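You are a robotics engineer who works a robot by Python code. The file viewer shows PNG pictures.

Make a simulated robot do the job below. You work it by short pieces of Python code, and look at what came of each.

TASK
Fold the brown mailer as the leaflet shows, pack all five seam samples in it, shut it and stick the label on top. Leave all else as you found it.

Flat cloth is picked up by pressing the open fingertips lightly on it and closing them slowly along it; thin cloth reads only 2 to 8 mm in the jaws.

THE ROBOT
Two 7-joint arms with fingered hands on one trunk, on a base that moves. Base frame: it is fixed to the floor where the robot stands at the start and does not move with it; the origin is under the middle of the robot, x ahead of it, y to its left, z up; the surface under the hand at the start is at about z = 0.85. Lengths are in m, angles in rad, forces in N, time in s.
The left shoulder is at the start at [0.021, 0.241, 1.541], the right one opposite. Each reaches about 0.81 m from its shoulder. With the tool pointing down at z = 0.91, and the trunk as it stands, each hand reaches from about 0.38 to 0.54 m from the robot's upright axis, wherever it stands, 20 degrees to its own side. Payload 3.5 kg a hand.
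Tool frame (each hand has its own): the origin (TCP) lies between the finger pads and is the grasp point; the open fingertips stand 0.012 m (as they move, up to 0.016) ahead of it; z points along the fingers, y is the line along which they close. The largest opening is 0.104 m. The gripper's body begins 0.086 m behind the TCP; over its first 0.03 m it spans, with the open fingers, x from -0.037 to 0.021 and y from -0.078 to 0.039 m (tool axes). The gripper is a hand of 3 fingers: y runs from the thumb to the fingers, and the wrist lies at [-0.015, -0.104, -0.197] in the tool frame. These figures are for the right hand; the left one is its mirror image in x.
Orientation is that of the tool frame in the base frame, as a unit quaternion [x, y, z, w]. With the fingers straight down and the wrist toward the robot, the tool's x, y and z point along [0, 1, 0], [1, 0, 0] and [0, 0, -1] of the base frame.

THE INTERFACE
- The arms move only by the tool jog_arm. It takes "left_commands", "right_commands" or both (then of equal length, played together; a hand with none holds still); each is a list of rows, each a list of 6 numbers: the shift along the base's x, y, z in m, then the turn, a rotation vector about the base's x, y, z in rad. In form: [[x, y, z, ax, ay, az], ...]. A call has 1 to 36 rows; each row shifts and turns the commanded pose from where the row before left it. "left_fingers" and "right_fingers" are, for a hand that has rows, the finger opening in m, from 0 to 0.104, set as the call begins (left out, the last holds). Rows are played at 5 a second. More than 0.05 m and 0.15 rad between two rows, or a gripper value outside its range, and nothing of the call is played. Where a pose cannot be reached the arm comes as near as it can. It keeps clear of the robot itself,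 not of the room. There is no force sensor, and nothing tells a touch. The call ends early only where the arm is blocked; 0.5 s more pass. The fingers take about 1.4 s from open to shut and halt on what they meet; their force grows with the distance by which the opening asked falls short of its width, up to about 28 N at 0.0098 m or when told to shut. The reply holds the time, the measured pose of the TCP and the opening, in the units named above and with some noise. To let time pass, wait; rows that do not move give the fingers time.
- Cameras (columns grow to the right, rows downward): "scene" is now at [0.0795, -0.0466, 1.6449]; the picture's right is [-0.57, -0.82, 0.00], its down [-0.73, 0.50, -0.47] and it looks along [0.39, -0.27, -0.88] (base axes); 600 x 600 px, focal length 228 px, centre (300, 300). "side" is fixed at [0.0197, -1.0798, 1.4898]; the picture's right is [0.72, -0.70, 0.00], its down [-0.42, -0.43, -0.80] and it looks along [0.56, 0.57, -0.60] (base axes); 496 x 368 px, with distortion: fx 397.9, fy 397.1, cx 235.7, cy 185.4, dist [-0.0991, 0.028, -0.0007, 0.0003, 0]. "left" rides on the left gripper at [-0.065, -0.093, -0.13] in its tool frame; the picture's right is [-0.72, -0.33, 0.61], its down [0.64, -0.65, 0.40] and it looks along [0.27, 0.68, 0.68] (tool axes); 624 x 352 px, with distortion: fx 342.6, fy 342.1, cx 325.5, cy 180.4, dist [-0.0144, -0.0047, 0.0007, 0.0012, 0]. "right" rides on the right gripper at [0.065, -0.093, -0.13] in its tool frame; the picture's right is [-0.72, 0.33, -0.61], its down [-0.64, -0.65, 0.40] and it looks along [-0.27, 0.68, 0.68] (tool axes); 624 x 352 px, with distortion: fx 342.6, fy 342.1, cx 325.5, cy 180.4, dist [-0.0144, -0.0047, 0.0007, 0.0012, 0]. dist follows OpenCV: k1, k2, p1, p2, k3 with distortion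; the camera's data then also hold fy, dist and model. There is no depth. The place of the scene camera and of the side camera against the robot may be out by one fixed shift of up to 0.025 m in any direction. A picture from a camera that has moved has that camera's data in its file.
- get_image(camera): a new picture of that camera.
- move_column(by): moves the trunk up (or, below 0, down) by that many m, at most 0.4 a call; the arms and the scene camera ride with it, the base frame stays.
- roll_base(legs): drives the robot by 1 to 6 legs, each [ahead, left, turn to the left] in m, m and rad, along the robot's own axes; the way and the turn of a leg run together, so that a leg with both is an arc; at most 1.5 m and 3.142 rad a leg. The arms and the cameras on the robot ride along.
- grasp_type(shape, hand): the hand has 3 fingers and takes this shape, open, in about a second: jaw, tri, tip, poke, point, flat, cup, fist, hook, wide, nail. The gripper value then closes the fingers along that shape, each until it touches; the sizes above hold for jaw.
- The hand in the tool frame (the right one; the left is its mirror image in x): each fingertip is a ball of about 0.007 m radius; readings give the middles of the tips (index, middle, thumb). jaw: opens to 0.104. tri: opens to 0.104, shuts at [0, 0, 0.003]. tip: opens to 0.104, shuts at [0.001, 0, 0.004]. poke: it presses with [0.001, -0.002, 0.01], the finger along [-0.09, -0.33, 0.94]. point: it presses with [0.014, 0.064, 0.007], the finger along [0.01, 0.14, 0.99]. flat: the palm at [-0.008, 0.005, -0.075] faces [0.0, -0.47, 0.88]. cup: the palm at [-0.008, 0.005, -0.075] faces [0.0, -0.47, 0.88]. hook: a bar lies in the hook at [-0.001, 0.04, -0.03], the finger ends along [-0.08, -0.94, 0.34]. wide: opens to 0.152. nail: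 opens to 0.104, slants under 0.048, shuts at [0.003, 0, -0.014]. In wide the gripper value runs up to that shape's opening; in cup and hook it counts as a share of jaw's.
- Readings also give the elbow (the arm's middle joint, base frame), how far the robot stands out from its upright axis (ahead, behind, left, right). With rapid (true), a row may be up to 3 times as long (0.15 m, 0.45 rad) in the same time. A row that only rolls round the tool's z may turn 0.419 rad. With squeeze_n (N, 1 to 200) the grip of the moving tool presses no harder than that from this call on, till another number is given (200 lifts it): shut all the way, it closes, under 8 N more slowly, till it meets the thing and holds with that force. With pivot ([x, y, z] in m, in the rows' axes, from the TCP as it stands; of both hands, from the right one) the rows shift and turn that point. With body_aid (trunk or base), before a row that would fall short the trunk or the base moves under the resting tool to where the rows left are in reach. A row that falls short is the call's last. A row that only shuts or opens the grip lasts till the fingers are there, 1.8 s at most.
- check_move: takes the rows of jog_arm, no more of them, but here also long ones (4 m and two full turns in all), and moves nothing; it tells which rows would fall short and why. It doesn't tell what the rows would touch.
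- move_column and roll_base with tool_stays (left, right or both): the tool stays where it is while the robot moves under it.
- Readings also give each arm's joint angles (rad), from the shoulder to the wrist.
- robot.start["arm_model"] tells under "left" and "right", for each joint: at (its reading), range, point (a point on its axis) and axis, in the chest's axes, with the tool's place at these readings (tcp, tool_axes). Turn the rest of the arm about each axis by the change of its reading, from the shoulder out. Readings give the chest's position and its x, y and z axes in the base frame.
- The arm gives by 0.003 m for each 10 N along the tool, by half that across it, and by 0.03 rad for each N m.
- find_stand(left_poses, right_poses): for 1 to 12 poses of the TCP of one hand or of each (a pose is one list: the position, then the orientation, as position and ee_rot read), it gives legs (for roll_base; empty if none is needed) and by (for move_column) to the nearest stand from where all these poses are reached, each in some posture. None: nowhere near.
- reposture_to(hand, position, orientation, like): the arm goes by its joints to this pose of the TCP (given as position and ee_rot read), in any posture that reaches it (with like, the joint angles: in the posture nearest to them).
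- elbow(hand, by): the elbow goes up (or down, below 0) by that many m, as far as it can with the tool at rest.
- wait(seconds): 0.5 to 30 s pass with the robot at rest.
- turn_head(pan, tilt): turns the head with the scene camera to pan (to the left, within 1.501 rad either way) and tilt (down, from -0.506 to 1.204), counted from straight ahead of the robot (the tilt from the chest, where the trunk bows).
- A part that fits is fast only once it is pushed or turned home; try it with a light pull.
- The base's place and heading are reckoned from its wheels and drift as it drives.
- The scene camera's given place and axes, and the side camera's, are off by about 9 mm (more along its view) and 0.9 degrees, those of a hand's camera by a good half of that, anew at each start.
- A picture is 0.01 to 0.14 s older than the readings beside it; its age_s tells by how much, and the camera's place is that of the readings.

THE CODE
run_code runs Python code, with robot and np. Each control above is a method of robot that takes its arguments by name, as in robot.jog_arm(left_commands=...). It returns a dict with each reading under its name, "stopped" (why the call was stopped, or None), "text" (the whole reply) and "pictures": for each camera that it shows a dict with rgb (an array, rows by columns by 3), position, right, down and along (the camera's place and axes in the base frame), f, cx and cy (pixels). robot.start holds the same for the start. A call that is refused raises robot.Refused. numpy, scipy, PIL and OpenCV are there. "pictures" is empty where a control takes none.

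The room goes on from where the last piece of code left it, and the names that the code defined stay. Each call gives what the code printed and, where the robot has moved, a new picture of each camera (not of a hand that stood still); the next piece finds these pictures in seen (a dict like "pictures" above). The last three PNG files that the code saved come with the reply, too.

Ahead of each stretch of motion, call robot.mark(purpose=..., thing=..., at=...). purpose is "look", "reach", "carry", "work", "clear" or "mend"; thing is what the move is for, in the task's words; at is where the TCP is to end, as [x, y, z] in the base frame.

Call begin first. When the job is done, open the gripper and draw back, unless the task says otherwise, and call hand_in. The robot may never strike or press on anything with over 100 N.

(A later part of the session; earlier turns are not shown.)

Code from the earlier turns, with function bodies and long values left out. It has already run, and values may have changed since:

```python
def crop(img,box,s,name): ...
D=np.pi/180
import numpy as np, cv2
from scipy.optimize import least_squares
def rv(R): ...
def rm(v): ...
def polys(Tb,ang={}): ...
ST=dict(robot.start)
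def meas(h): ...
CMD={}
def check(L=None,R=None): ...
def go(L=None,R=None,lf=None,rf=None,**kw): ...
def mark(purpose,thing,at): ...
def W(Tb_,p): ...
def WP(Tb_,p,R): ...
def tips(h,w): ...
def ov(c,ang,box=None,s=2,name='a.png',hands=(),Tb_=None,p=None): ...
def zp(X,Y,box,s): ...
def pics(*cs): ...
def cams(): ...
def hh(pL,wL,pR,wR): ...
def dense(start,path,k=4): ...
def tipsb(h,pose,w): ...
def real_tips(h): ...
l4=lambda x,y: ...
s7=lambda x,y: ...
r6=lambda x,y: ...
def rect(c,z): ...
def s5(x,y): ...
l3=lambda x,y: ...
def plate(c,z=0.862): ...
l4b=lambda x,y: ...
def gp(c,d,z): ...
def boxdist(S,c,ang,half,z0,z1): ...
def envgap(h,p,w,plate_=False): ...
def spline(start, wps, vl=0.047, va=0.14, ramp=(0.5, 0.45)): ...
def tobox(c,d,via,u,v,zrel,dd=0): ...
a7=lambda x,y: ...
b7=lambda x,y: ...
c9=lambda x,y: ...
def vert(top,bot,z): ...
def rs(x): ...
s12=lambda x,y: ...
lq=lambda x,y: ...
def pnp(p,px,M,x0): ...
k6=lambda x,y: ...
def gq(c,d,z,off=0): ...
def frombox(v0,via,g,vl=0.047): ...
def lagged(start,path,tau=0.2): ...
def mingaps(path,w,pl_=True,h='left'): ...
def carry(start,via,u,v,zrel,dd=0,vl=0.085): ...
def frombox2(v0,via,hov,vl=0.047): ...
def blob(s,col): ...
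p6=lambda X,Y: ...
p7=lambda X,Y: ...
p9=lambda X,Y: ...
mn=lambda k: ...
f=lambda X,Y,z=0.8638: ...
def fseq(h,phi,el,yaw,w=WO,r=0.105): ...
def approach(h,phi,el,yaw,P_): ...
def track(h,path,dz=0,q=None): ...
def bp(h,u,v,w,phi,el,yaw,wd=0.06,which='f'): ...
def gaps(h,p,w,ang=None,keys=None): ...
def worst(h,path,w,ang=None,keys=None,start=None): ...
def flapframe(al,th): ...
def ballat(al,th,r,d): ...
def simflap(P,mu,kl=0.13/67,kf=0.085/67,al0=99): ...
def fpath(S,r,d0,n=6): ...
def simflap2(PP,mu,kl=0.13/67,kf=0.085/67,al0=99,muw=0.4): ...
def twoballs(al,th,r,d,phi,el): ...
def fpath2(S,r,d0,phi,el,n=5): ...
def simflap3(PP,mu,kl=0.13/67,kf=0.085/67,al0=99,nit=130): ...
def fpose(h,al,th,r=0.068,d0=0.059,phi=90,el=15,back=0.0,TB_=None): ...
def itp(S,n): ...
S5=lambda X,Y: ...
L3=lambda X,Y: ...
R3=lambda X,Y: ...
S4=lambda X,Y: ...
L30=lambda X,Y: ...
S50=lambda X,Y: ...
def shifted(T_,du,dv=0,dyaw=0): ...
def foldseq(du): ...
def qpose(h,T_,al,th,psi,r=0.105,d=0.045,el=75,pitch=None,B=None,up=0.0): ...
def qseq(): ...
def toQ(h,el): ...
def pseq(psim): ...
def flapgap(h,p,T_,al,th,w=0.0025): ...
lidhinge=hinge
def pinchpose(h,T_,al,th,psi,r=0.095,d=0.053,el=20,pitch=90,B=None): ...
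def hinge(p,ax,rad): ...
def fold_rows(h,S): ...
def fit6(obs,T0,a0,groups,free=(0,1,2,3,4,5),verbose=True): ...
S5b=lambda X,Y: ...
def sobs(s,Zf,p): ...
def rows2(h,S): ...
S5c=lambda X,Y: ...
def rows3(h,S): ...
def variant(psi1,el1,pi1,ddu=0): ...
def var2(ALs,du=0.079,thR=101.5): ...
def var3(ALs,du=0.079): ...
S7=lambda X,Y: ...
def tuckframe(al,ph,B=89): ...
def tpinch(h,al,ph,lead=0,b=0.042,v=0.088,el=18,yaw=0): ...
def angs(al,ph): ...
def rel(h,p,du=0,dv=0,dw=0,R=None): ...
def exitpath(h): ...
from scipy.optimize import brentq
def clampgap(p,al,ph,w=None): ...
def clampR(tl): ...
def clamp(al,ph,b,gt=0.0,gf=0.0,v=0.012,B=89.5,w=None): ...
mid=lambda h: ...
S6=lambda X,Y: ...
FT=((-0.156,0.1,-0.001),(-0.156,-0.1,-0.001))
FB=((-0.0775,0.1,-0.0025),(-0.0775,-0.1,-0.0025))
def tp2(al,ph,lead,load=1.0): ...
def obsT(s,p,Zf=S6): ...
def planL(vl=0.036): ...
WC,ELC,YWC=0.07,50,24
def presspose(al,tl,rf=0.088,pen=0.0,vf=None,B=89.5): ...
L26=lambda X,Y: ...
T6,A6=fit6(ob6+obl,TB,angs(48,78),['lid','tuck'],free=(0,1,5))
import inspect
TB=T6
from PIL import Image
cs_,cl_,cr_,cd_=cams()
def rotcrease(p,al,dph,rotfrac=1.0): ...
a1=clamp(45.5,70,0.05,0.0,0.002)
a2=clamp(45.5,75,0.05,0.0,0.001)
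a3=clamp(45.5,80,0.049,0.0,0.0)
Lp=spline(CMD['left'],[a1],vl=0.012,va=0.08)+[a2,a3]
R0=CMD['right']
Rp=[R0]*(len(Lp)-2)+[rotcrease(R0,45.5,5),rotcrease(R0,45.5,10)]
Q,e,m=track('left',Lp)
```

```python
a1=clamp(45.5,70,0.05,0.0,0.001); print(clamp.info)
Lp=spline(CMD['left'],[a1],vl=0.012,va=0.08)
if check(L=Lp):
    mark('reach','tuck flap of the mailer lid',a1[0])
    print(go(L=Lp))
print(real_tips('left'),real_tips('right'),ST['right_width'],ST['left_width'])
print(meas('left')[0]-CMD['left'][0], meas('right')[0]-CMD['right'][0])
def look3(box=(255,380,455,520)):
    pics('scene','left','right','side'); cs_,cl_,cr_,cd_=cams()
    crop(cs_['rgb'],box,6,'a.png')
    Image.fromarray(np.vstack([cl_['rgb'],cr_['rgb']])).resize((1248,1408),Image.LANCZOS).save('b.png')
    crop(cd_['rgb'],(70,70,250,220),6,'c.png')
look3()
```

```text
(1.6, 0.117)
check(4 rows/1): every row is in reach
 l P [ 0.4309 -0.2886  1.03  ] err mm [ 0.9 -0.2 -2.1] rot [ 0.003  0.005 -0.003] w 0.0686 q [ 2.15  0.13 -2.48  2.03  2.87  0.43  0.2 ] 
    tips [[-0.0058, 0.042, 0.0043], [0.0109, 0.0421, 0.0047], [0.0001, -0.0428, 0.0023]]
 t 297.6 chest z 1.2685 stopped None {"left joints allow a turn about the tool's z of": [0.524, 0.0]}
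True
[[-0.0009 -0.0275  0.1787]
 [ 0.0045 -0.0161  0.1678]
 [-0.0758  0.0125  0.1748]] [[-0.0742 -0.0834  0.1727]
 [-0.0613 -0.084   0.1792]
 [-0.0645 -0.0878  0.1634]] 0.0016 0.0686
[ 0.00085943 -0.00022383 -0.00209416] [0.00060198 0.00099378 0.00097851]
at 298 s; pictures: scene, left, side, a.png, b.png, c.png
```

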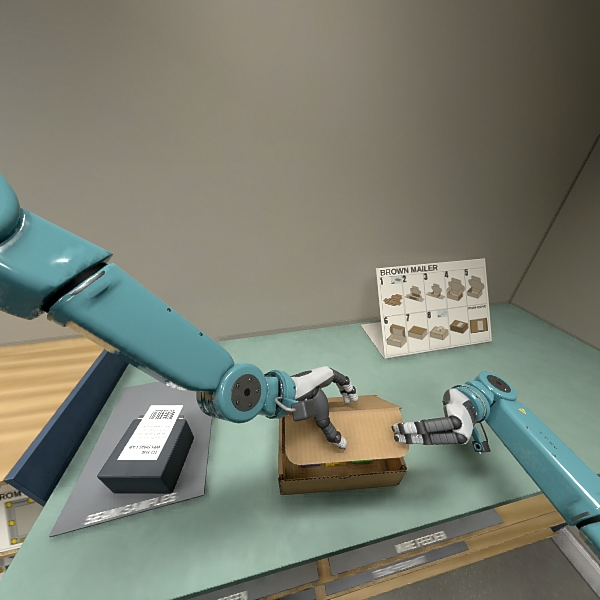

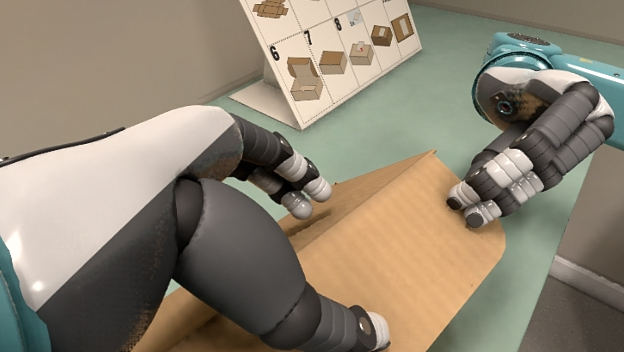

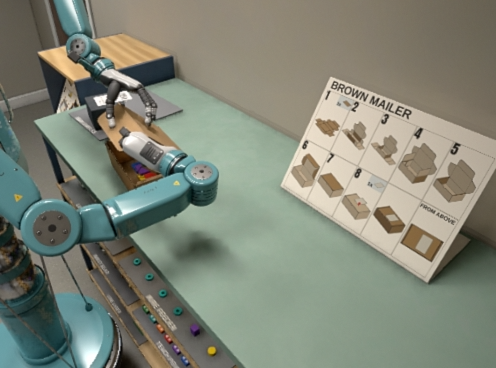

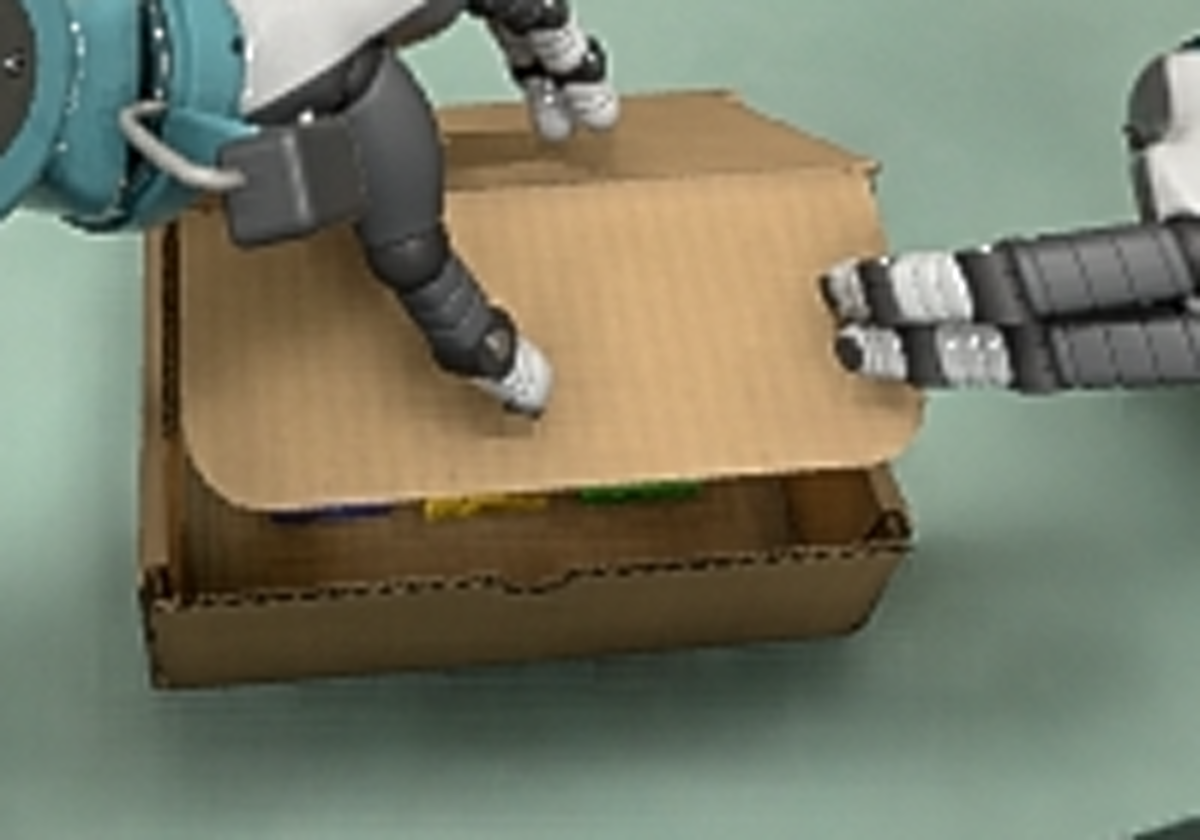

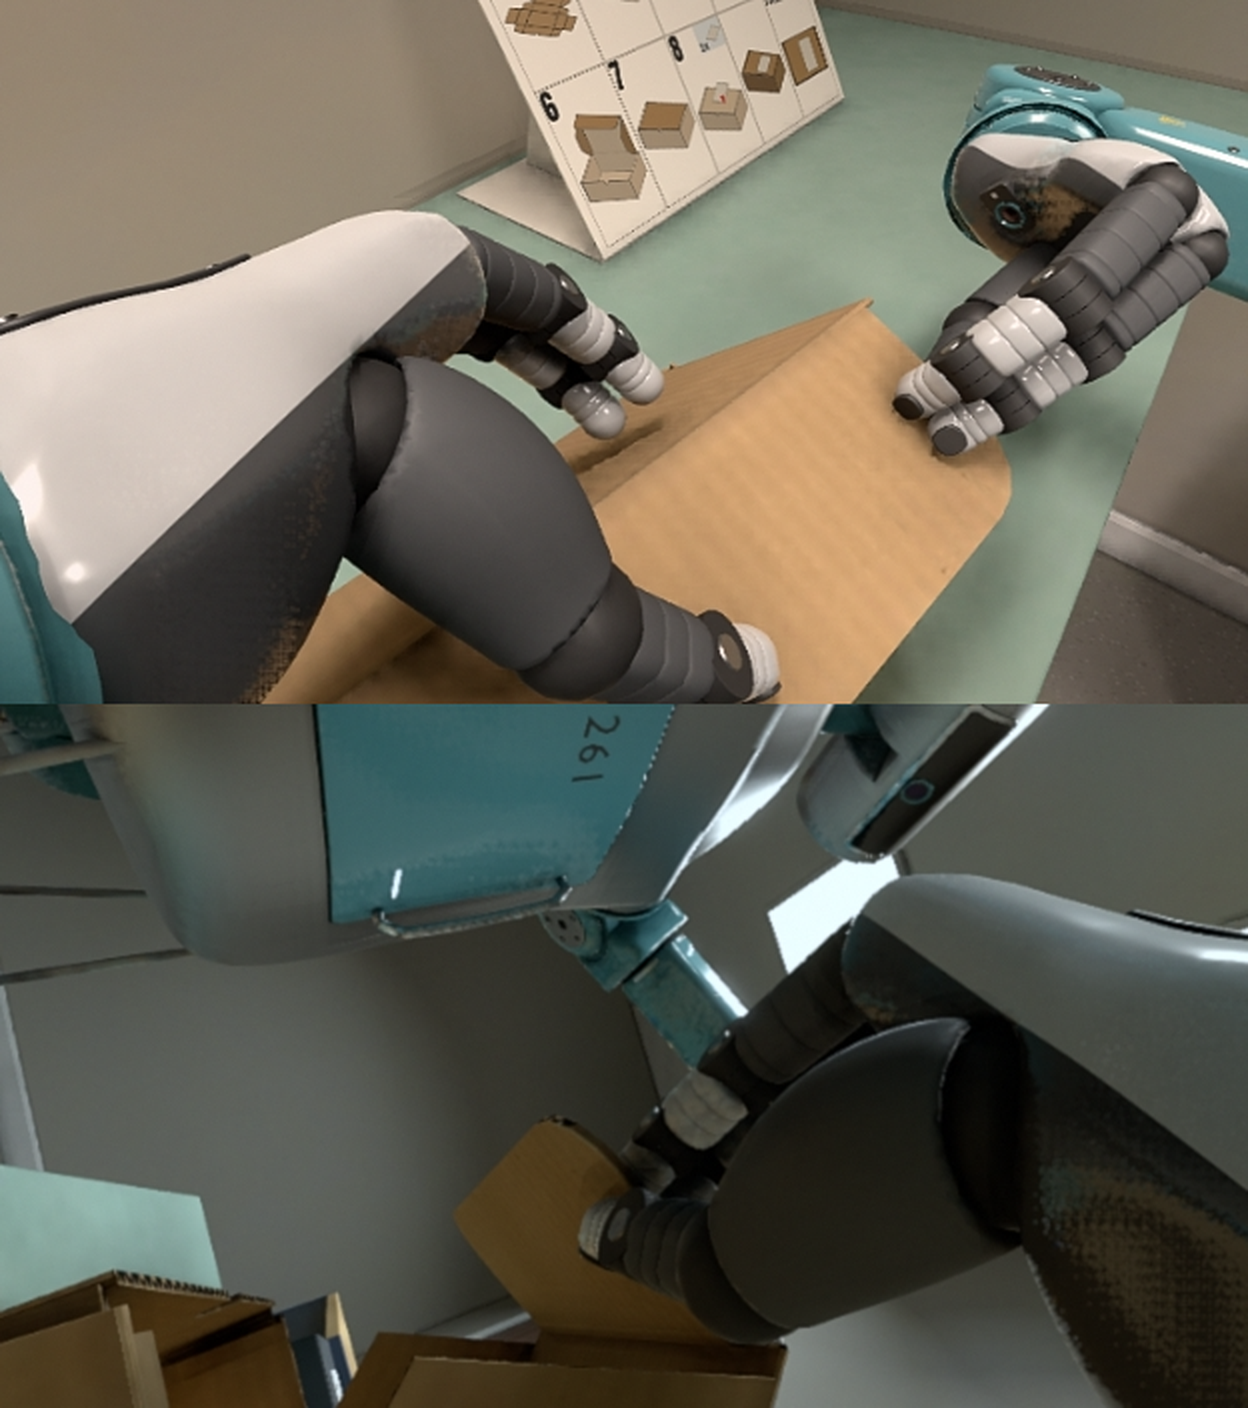

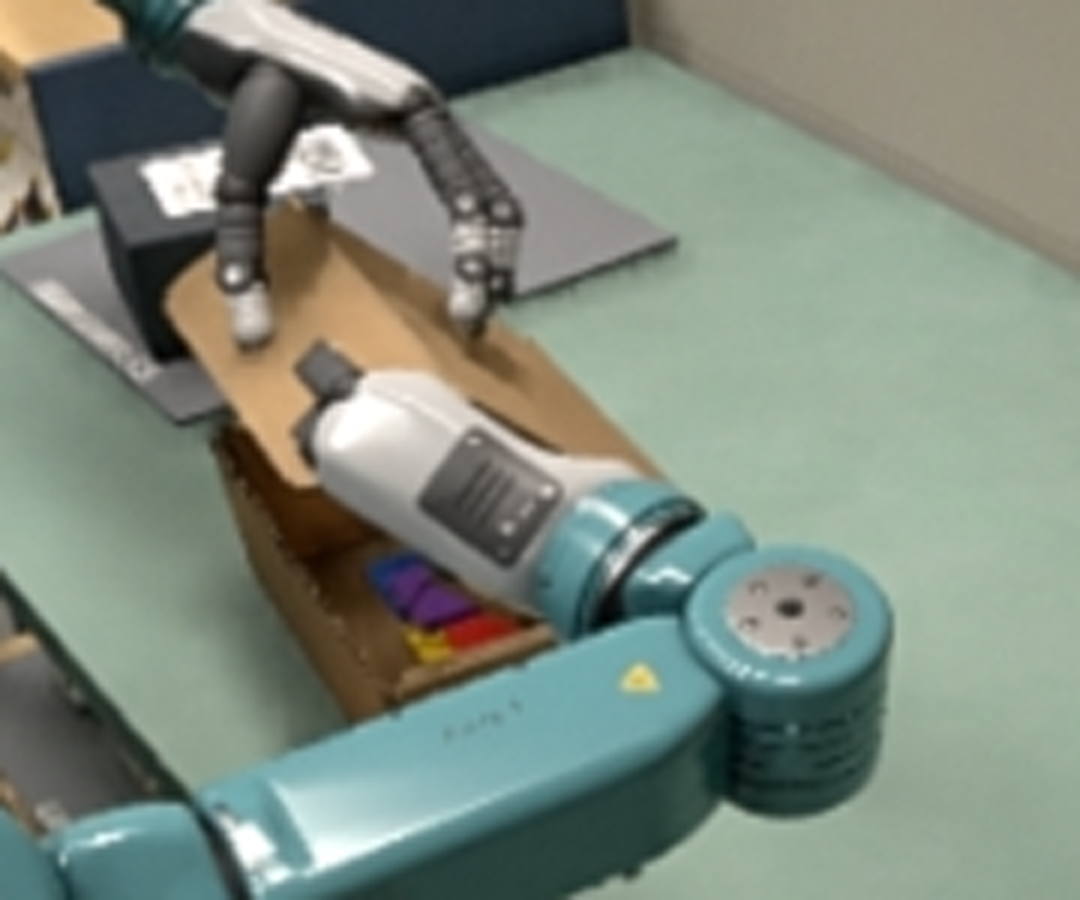

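```python
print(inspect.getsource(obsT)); 
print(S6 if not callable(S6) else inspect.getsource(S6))
ANG=angs(44,70)
ov('scene',ANG,(255,380,455,520),6,'a.png',hands=('left','right'),Tb_=TB)
ov('left',ANG,(0,0,624,352),2,'b.png',hands=('left','right'),Tb_=TB)
ov('right',ANG,(0,0,624,352),2,'c.png',hands=('left','right'),Tb_=TB)
```

```text
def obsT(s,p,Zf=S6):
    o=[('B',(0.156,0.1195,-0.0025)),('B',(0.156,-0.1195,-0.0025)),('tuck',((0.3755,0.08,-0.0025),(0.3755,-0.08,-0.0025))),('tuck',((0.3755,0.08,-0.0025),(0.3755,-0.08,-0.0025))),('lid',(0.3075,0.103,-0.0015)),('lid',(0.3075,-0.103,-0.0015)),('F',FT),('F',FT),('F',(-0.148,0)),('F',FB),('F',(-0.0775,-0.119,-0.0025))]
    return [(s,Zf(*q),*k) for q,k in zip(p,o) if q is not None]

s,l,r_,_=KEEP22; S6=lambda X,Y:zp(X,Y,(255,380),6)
at 298 s; pictures: a.png, b.png, c.png
```

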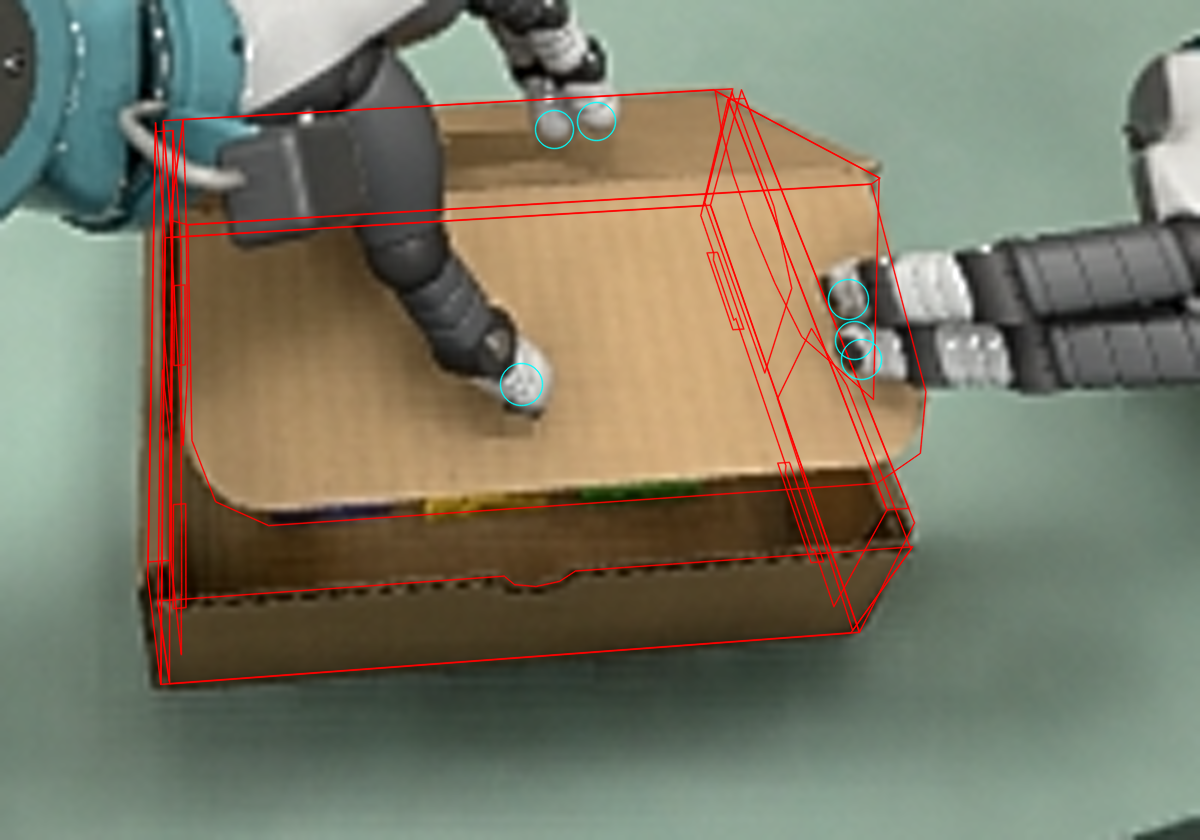

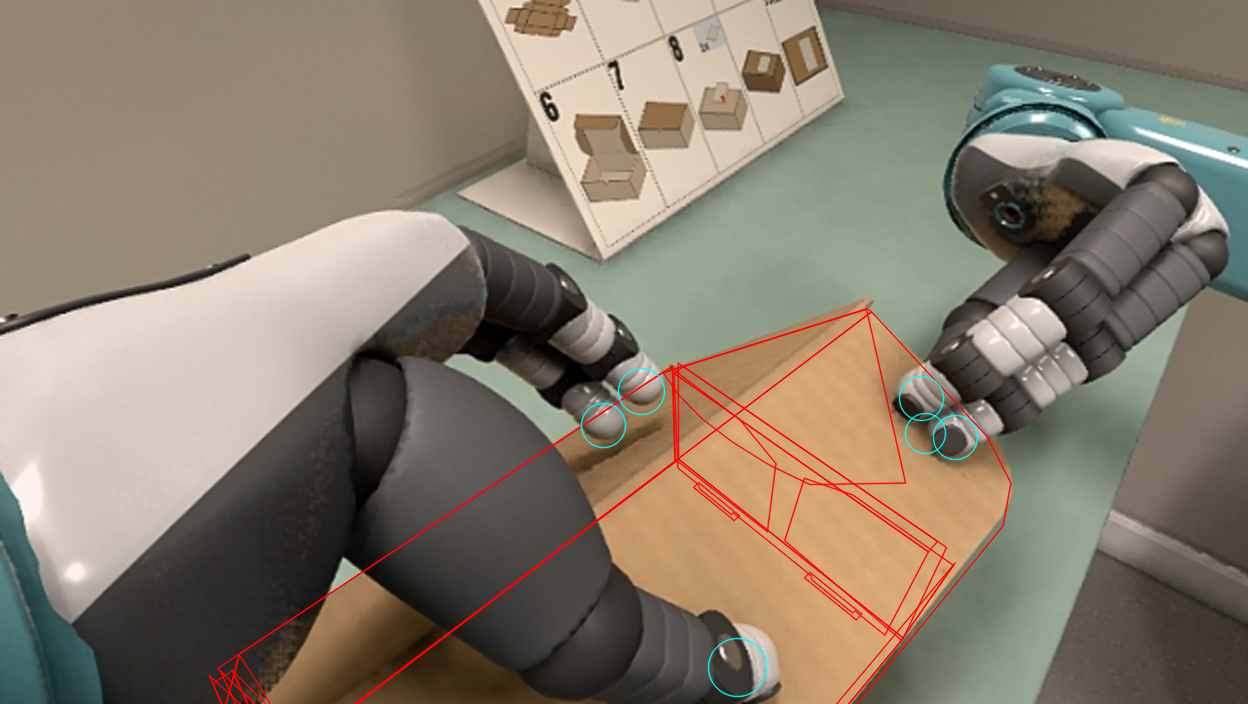

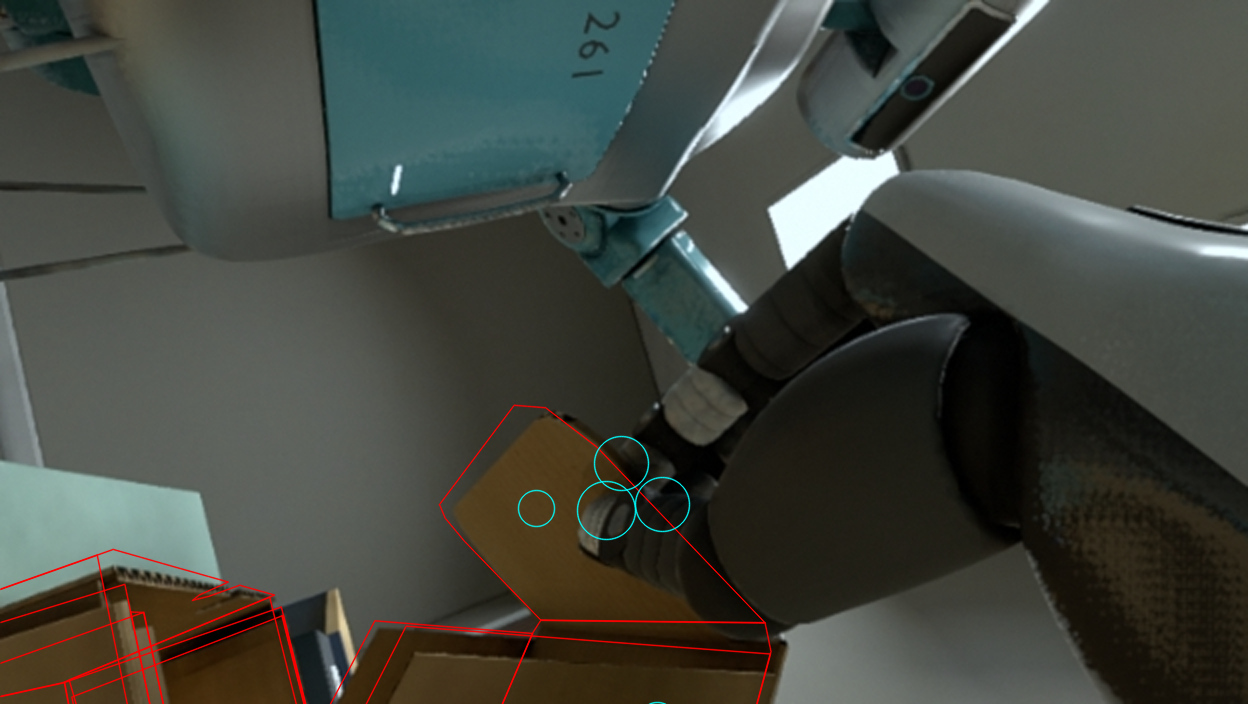

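```python
ANG=angs(45,70)
def clamp2(al,ph,b,r,gt=0,gf=0):
    def f(w): clamp(al,ph,b,gt,gf,w=w); t3=np.array(tips('left',w)); p=clamp(al,ph,b,gt,gf,w=w); o,t,n,er,nl=tuckframe(al,ph,89.5); return (tipsb('left',p,w)[1]-[0,0,0.0015]-lidhinge(89.5))@er-r
    w=brentq(f,0.04,0.09); p=clamp(al,ph,b,gt,gf,w=w); return p,w
for al,ph,b in[(45,70,.05),(45,81,.049),(44.5,93,.048),(43,106,.047),(30,106,.047),(21.5,106,.047)]:
    p,w=clamp2(al,ph,b,0.116,0,-0.001); print(al,ph,round(w,4),clamp.info,clampgap(p,al,ph,w),tipsb('left',p,w).round(3).tolist(), np.degrees(rv(p[1]@CMD['left'][1].T)@TB[:3,:3]).round(1))
```

```text
Traceback (most recent call last):
  File "code294", line 7, in <module>
    p,w=clamp2(al,ph,b,0.116,0,-0.001); print(al,ph,round(w,4),clamp.info,clampgap(p,al,ph,w),tipsb('left',p,w).round(3).tolist(), np.degrees(rv(p[1]@CMD['left'][1].T)@TB[:3,:3]).round(1))
        ~~~~~~^^^^^^^^^^^^^^^^^^^^^^^^
  File "code294", line 5, in clamp2
    w=brentq(f,0.04,0.09); p=clamp(al,ph,b,gt,gf,w=w); return p,w
  File "code294", line 4, in f
    def f(w): clamp(al,ph,b,gt,gf,w=w); t3=np.array(tips('left',w)); p=clamp(al,ph,b,gt,gf,w=w); o,t,n,er,nl=tuckframe(al,ph,89.5); return (tipsb('left',p,w)[1]-[0,0,0.0015]-lidhinge(89.5))@er-r
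              ~~~~~^^^^^^^^^^^^^^^^^^^
  File "code268", line 5, in clamp
    tl=brentq(fg,-50,90-al); R=clampR(tl)
ValueError: f(a) and f(b) must have different signs
at 298 s; pictures: none, as the robot has not moved
```

```python
def clamp2(al,ph,b,r,gt=0,gf=0,v=0.012,B=89.5):
    o,t,n,er,nl=tuckframe(al,ph,B); pt_=o+b*t+(0.0025+0.008+gt)*n+[0,v,0]
    def f(x):
        w,tl=x[0]/1000,x[1]; t3=np.array(tips('left',w)); R=clampR(tl); F2=[pt_+R@(t3[i]-t3[2]) for i in(0,1)]
        return [1000*(min((q-o)@nl for q in F2)-0.0095-gf),1000*((F2[1]-lidhinge(B))@er-r)]
    s=least_squares(f,[65,5],diff_step=1e-3); w,tl=s.x[0]/1000,s.x[1]; t3=np.array(tips('left',w)); R=clampR(tl); clamp.info=(round(tl,1),round(s.cost,3))
    return WP(TB,pt_-R@t3[2]+[0,0,0.0015],R),w
for al,ph,b in[(45,70,.05),(45,81,.049),(44.5,93,.048),(43,106,.047),(30,106,.047),(21.5,106,.047)]:
    p,w=clamp2(al,ph,b,0.116,0,-0.001); print(al,ph,round(w,4),clamp.info,clampgap(p,al,ph,w),tipsb('left',p,w).round(3).tolist(), np.degrees(rv(p[1]@CMD['left'][1].T)@TB[:3,:3]).round(1))
```

```text
45 70 0.0692 (np.float64(0.8), np.float64(0.0)) {'lid': 11, 'tuck': 8, 'F': 89, 'tL': 130} [[-0.003, -0.027, 0.179], [0.002, -0.015, 0.168], [-0.078, 0.012, 0.175]] [ 0.   0.9 -0. ]
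45 81 0.0646 (np.float64(7.3), np.float64(0.0)) {'lid': 10, 'tuck': 7, 'F': 80, 'tL': 124} [[-0.004, -0.025, 0.178], [0.002, -0.013, 0.168], [-0.074, 0.012, 0.166]] [ 0.  -5.7 -0. ]
44.5 93 0.0589 (np.float64(15.1), np.float64(0.0)) {'lid': 8, 'tuck': 7, 'F': 71, 'tL': 116} [[-0.007, -0.023, 0.177], [0.001, -0.011, 0.167], [-0.069, 0.012, 0.156]] [  0.  -13.5  -0. ]
43 106 0.0528 (np.float64(25.0), np.float64(0.0)) {'lid': 7, 'tuck': 7, 'F': 62, 'tL': 107} [[-0.01, -0.02, 0.174], [-0.0, -0.008, 0.166], [-0.063, 0.012, 0.146]] [  0.  -23.4  -0. ]
30 106 0.0528 (np.float64(38.0), np.float64(0.0)) {'lid': 7, 'tuck': 6, 'F': 27, 'tL': 86} [[-0.029, -0.02, 0.151], [-0.018, -0.008, 0.146], [-0.074, 0.012, 0.112]] [  0.  -36.4  -0. ]
21.5 106 0.0528 (np.float64(46.5), np.float64(0.0)) {'lid': 8, 'tuck': 6, 'F': 4, 'tL': 71} [[-0.038, -0.02, 0.135], [-0.026, -0.008, 0.131], [-0.077, 0.012, 0.089]] [  0.  -44.9  -0. ]
at 298 s; pictures: none, as the robot has not moved
```

```python
SEQ=[(45,81,.049,.116),(44.5,93,.048,.114),(43,106,.047,.111),(36,106,.047,.111),(30,106,.047,.111),(25,106,.047,.111),(21.5,106,.047,.111)]
PP=[clamp2(*s,0,-0.001) for s in SEQ]; print([round(p[1],4) for p in PP])
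path=spline(CMD['left'],[p[0] for p in PP],vl=0.02,va=0.1)
print(len(path),check(L=path))
Q,e,m=track('left',path); print(Q[::2].round(2),e,m.round(2))
for p,s in zip(PP,SEQ): print(s,gaps('left',p[0],p[1],angs(s[0],s[1]),keys=('F','tL','dL')))
```

```text
[np.float64(0.0646), np.float64(0.0602), np.float64(0.0548), np.float64(0.0548), np.float64(0.0548), np.float64(0.0548), np.float64(0.0548)]
check(9 rows/1): every row is in reach
9 True
[[ 2.18  0.08 -2.53  2.05  2.82  0.52  0.26]
 [ 2.1   0.08 -2.52  2.1   2.86  0.73  0.02]
 [ 1.87  0.22 -2.37  2.13  2.86  0.92 -0.42]
 [ 1.49  0.38 -2.15  2.13  2.74  1.04 -0.87]
 [ 1.13  0.48 -1.89  2.09  2.58  0.96 -1.2 ]] 0.004971505983634659 [0.79 0.48 0.04 0.38 0.   0.97 1.81]
(45, 81, 0.049, 0.116) {'F': np.float64(0.08062392385934278), 'tL': np.float64(0.12407612051135984), 'dL': np.float64(0.055429650421513814), 'disp': np.float64(0.2316781298420792), 'lab': np.float64(0.24465885393066877)}
(44.5, 93, 0.048, 0.114) {'F': np.float64(0.07179583333367112), 'tL': np.float64(0.11643862731946188), 'dL': np.float64(0.051181837077630944), 'disp': np.float64(0.22233977328081744), 'lab': np.float64(0.23695795315514712)}
(43, 106, 0.047, 0.111) {'F': np.float64(0.06255272070348794), 'tL': np.float64(0.10794736956024407), 'dL': np.float64(0.046097824915065776), 'disp': np.float64(0.21063341778914813), 'lab': np.float64(0.2271604179745383)}
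(36, 106, 0.047, 0.111) {'F': np.float64(0.04366332486610537), 'tL': np.float64(0.09665596399436747), 'dL': np.float64(0.04604073511224511), 'disp': np.float64(0.1981513511007459), 'lab': np.float64(0.21793074503586446)}
(30, 106, 0.047, 0.111) {'F': np.float64(0.027404015870191333), 'tL': np.float64(0.08745371103332128), 'dL': np.float64(0.045973634537907766), 'disp': np.float64(0.18845916287132125), 'lab': np.float64(0.210898328102834)}
(25, 106, 0.047, 0.111) {'F': np.float64(0.013977958830935756), 'tL': np.float64(0.07951208328974978), 'dL': np.float64(0.04590542772238012), 'disp': np.float64(0.18126663022083184), 'lab': np.float64(0.20576981486114654)}
(21.5, 106, 0.047, 0.111) {'F': np.float64(0.0049889385170869185), 'tL': np.float64(0.07230573226053158), 'dL': np.float64(0.04585131256111783), 'disp': np.float64(0.17678703701893303), 'lab': np.float64(0.2026223398434014)}
at 298 s; pictures: scene, side
```

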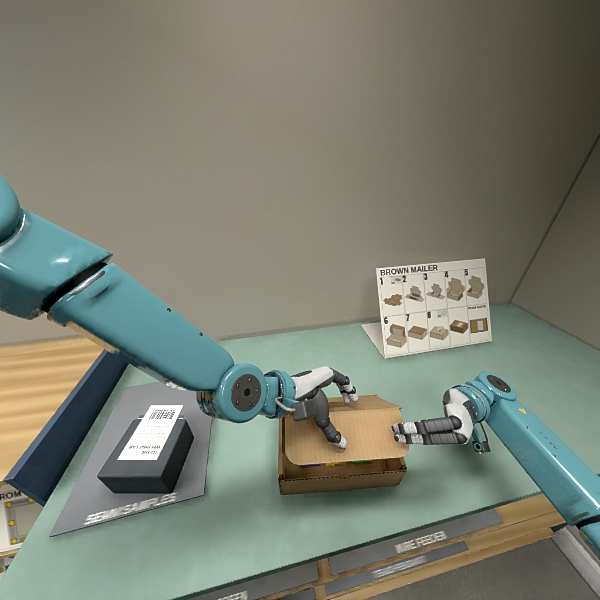

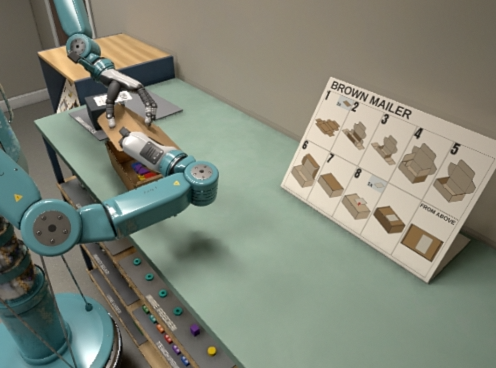

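```python
p81,w81=PP[0]
L0=CMD['left'];R0=CMD['right']
Lp=dense(L0,[p81],3); Rp=[rotcrease(R0,45,d) for d in (3,6.5,9.5)]
if check(L=Lp,R=Rp):
    mark('work','tuck flap of the mailer lid',p81[0])
    print(go(L=Lp,R=Rp,lf=w81))
print(real_tips('left'),real_tips('right'),ST['right_width'],ST['left_width'])
look3()
ANG=angs(45,80)
ov('scene',ANG,(255,380,455,520),6,'a.png',hands=('left','right'),Tb_=TB)
```

```text
check(3 rows/1): every row is in reach
 l P [ 0.4313 -0.2879  1.0254] err mm [ 0.9 -0.6 -0.3] rot [ 0.009  0.004 -0.003] w 0.0686 q [ 2.16  0.08 -2.52  2.07  2.87  0.57  0.16] 
    tips [[-0.0063, 0.0399, 0.0039], [0.0109, 0.0404, 0.0038], [0.0001, -0.0428, 0.0023]]
 r P [ 0.3825 -0.3646  1.0178] err mm [-0.9  0.2  1.2] rot [ 0.006  0.    -0.004] w 0.0009 q [ 0.53  0.57 -0.37  1.3  -0.77  1.86  0.8 ] 
    tips [[0.0018, 0.0047, 0.0033], [-0.0109, 0.0017, 0.0011], [0.001, -0.0085, 0.0025]]
 t 299.0 chest z 1.2659 stopped None {"left joints allow a turn about the tool's z of": [0.524, 0.0], "right joints allow a turn about the tool's z of": [2.618, -4.014]}
True
[[-0.003  -0.0261  0.1779]
 [ 0.0042 -0.0141  0.1678]
 [-0.0751  0.0133  0.1664]] [[-0.0716 -0.0843  0.1659]
 [-0.0611 -0.0851  0.1739]
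 [-0.0614 -0.0884  0.1585]] 0.0009 0.0686
at 299 s; pictures: scene, right, left, side, b.png, c.png, a.png
```

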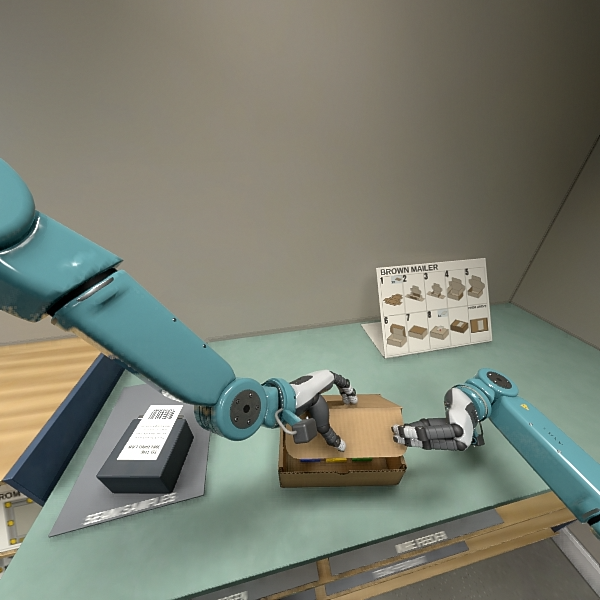

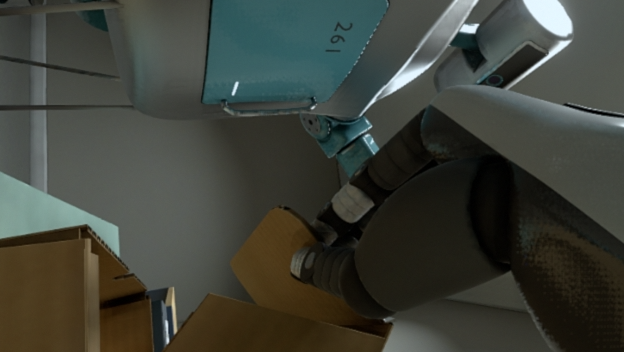

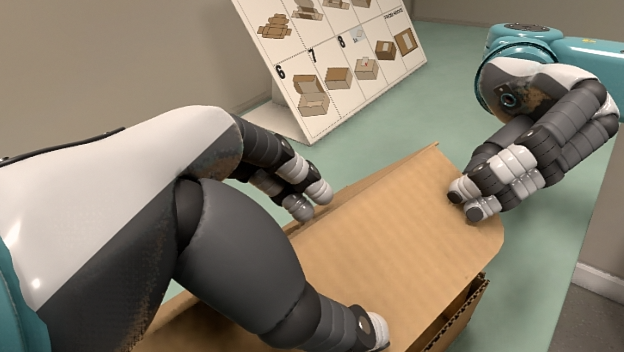

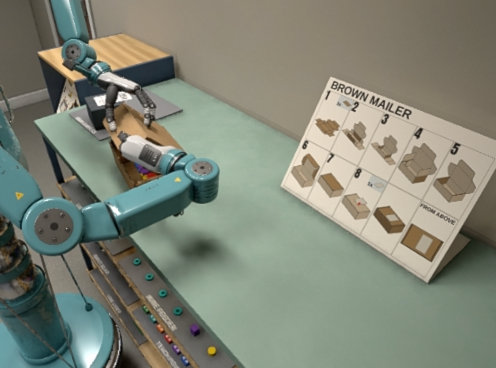

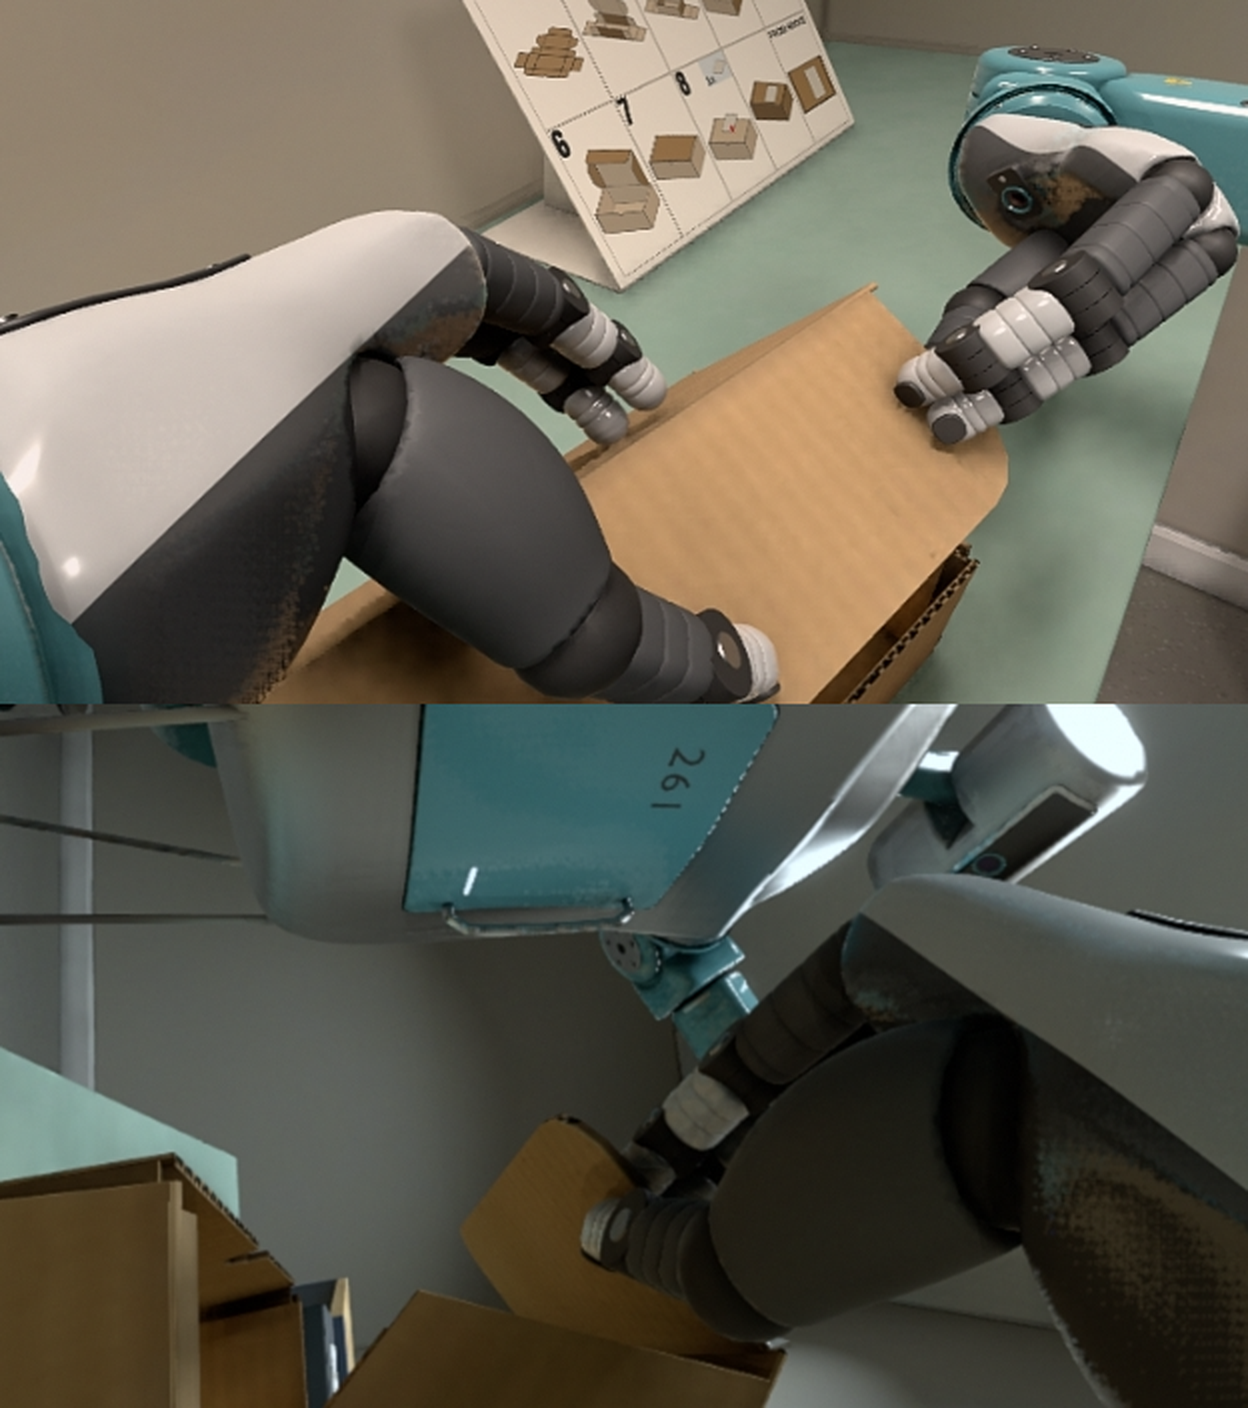

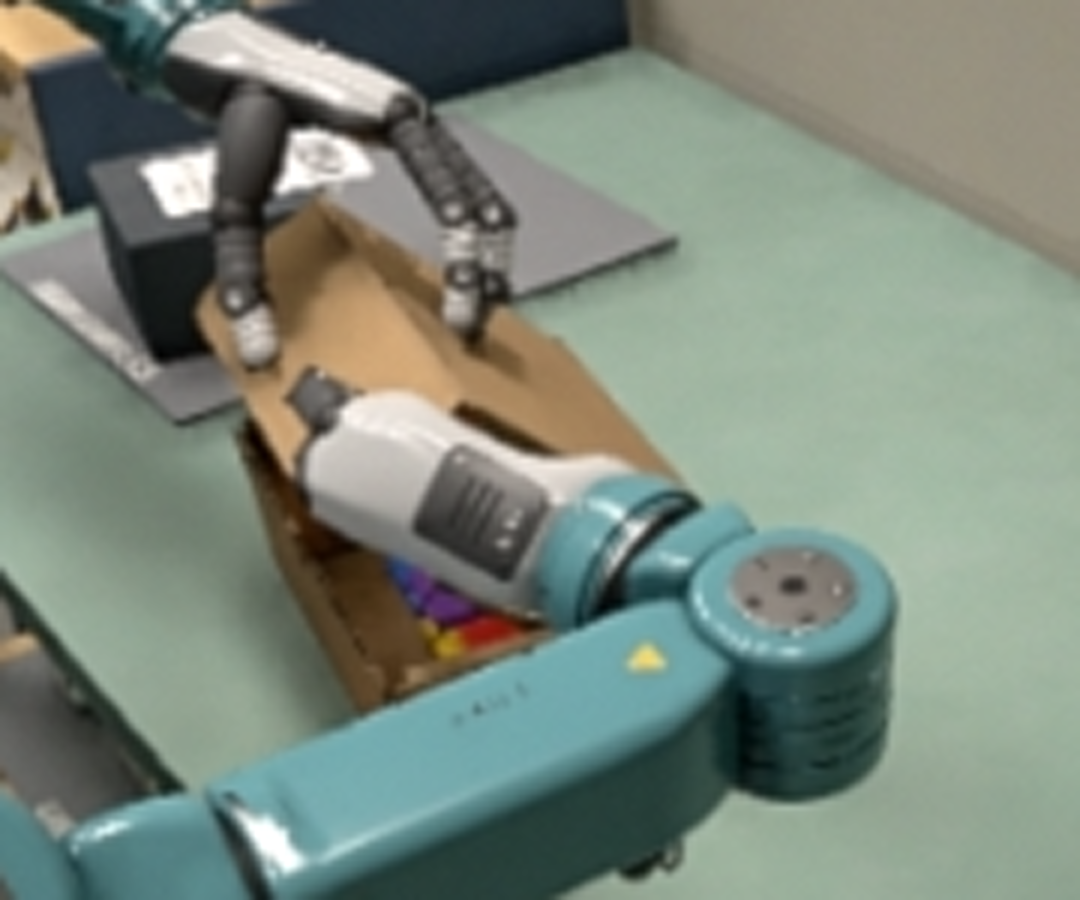

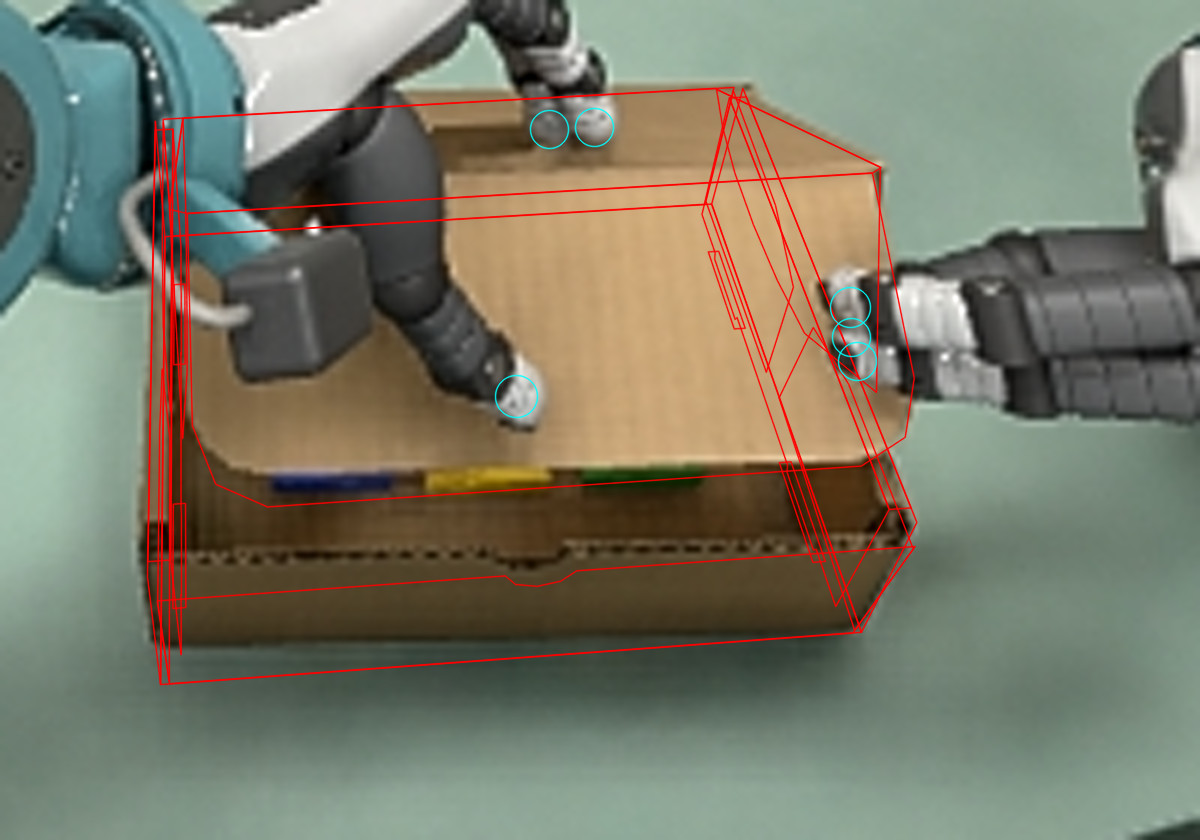

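```python
s_,l_,r_,d_=cams(); KEEP27=(s_,l_,r_,d_)
Z2=lambda X,Y:zp(X,Y,(0,0),2)
TT=((0.3755,0.08,-0.0025),(0.3755,-0.08,-0.0025)); CR=((0.3075,0.103,-0.0025),(0.3075,-0.103,-0.0025))
print(FT,FB)
obs=obsT(s_,[None,(752,85),(280,473),(840,468),None,(880,165),(160,556),(900,541),(532,565),(800,632),None])
obs+=[(s_,S6(200,646),'F',FB),(s_,S6(450,171),'lid',CR),(s_,S6(153,646),'F',(-0.0775,0.119,-0.0025))]
obs+=[(l_,Z2(872,287),'lid',(0.3075,-0.103,-0.0015)),(l_,Z2(693,372),'B',(0.156,-0.1195,-0.0025)),(l_,Z2(830,680),'tuck',TT),(l_,Z2(980,530),'tuck',TT),(l_,Z2(590,480),'lid',CR),(l_,Z2(978,562),'F',(-0.156,-0.1195,-0.0025)),(l_,Z2(862,697),'F',FT)]
obs+=[(r_,Z2(465,520),'tuck',TT),(r_,Z2(540,425),'tuck',TT)]
T7,A7=fit6(obs,TB,angs(45,80),['lid','tuck','F'],free=(0,1,5))
T8,A8=fit6(obs,TB,angs(45,80),['lid','tuck','F'],free=(0,1,2,3,4,5))
ov('scene',A7,(255,380,455,520),6,'a.png',hands=('left','right'),Tb_=T7)
ov('left',A7,(0,0,624,352),2,'b.png',hands=('left','right'),Tb_=T7)
ov('right',A7,(0,0,624,352),2,'c.png',hands=('left','right'),Tb_=T7)
```

```text
((-0.156, 0.1, -0.001), (-0.156, -0.1, -0.001)) ((-0.0775, 0.1, -0.0025), (-0.0775, -0.1, -0.0025))
du dv dw(mm) roll pitch yaw [ 3.7  1.1  0.   0.   0.  -2.6] {'lid': 47.5, 'tuck': 71.2, 'F': 88.2} res [1.  0.5 0.1 4.  0.1 0.2 2.7 1.6 1.3 2.3 2.5 2.8 1.  0.  1.7 1.3 4.9 2.4 0.1 0.9]
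du dv dw(mm) roll pitch yaw [ 8.6 -0.5 -4.   0.7 -3.  -1.8] {'lid': 44.8, 'tuck': 70.0, 'F': 88.4} res [0.9 0.8 0.3 3.2 1.3 0.7 1.1 0.5 0.9 2.4 1.8 2.3 1.5 0.3 2.5 0.9 1.4 2.  0.1 1. ]
at 299 s; pictures: a.png, b.png, c.png
```

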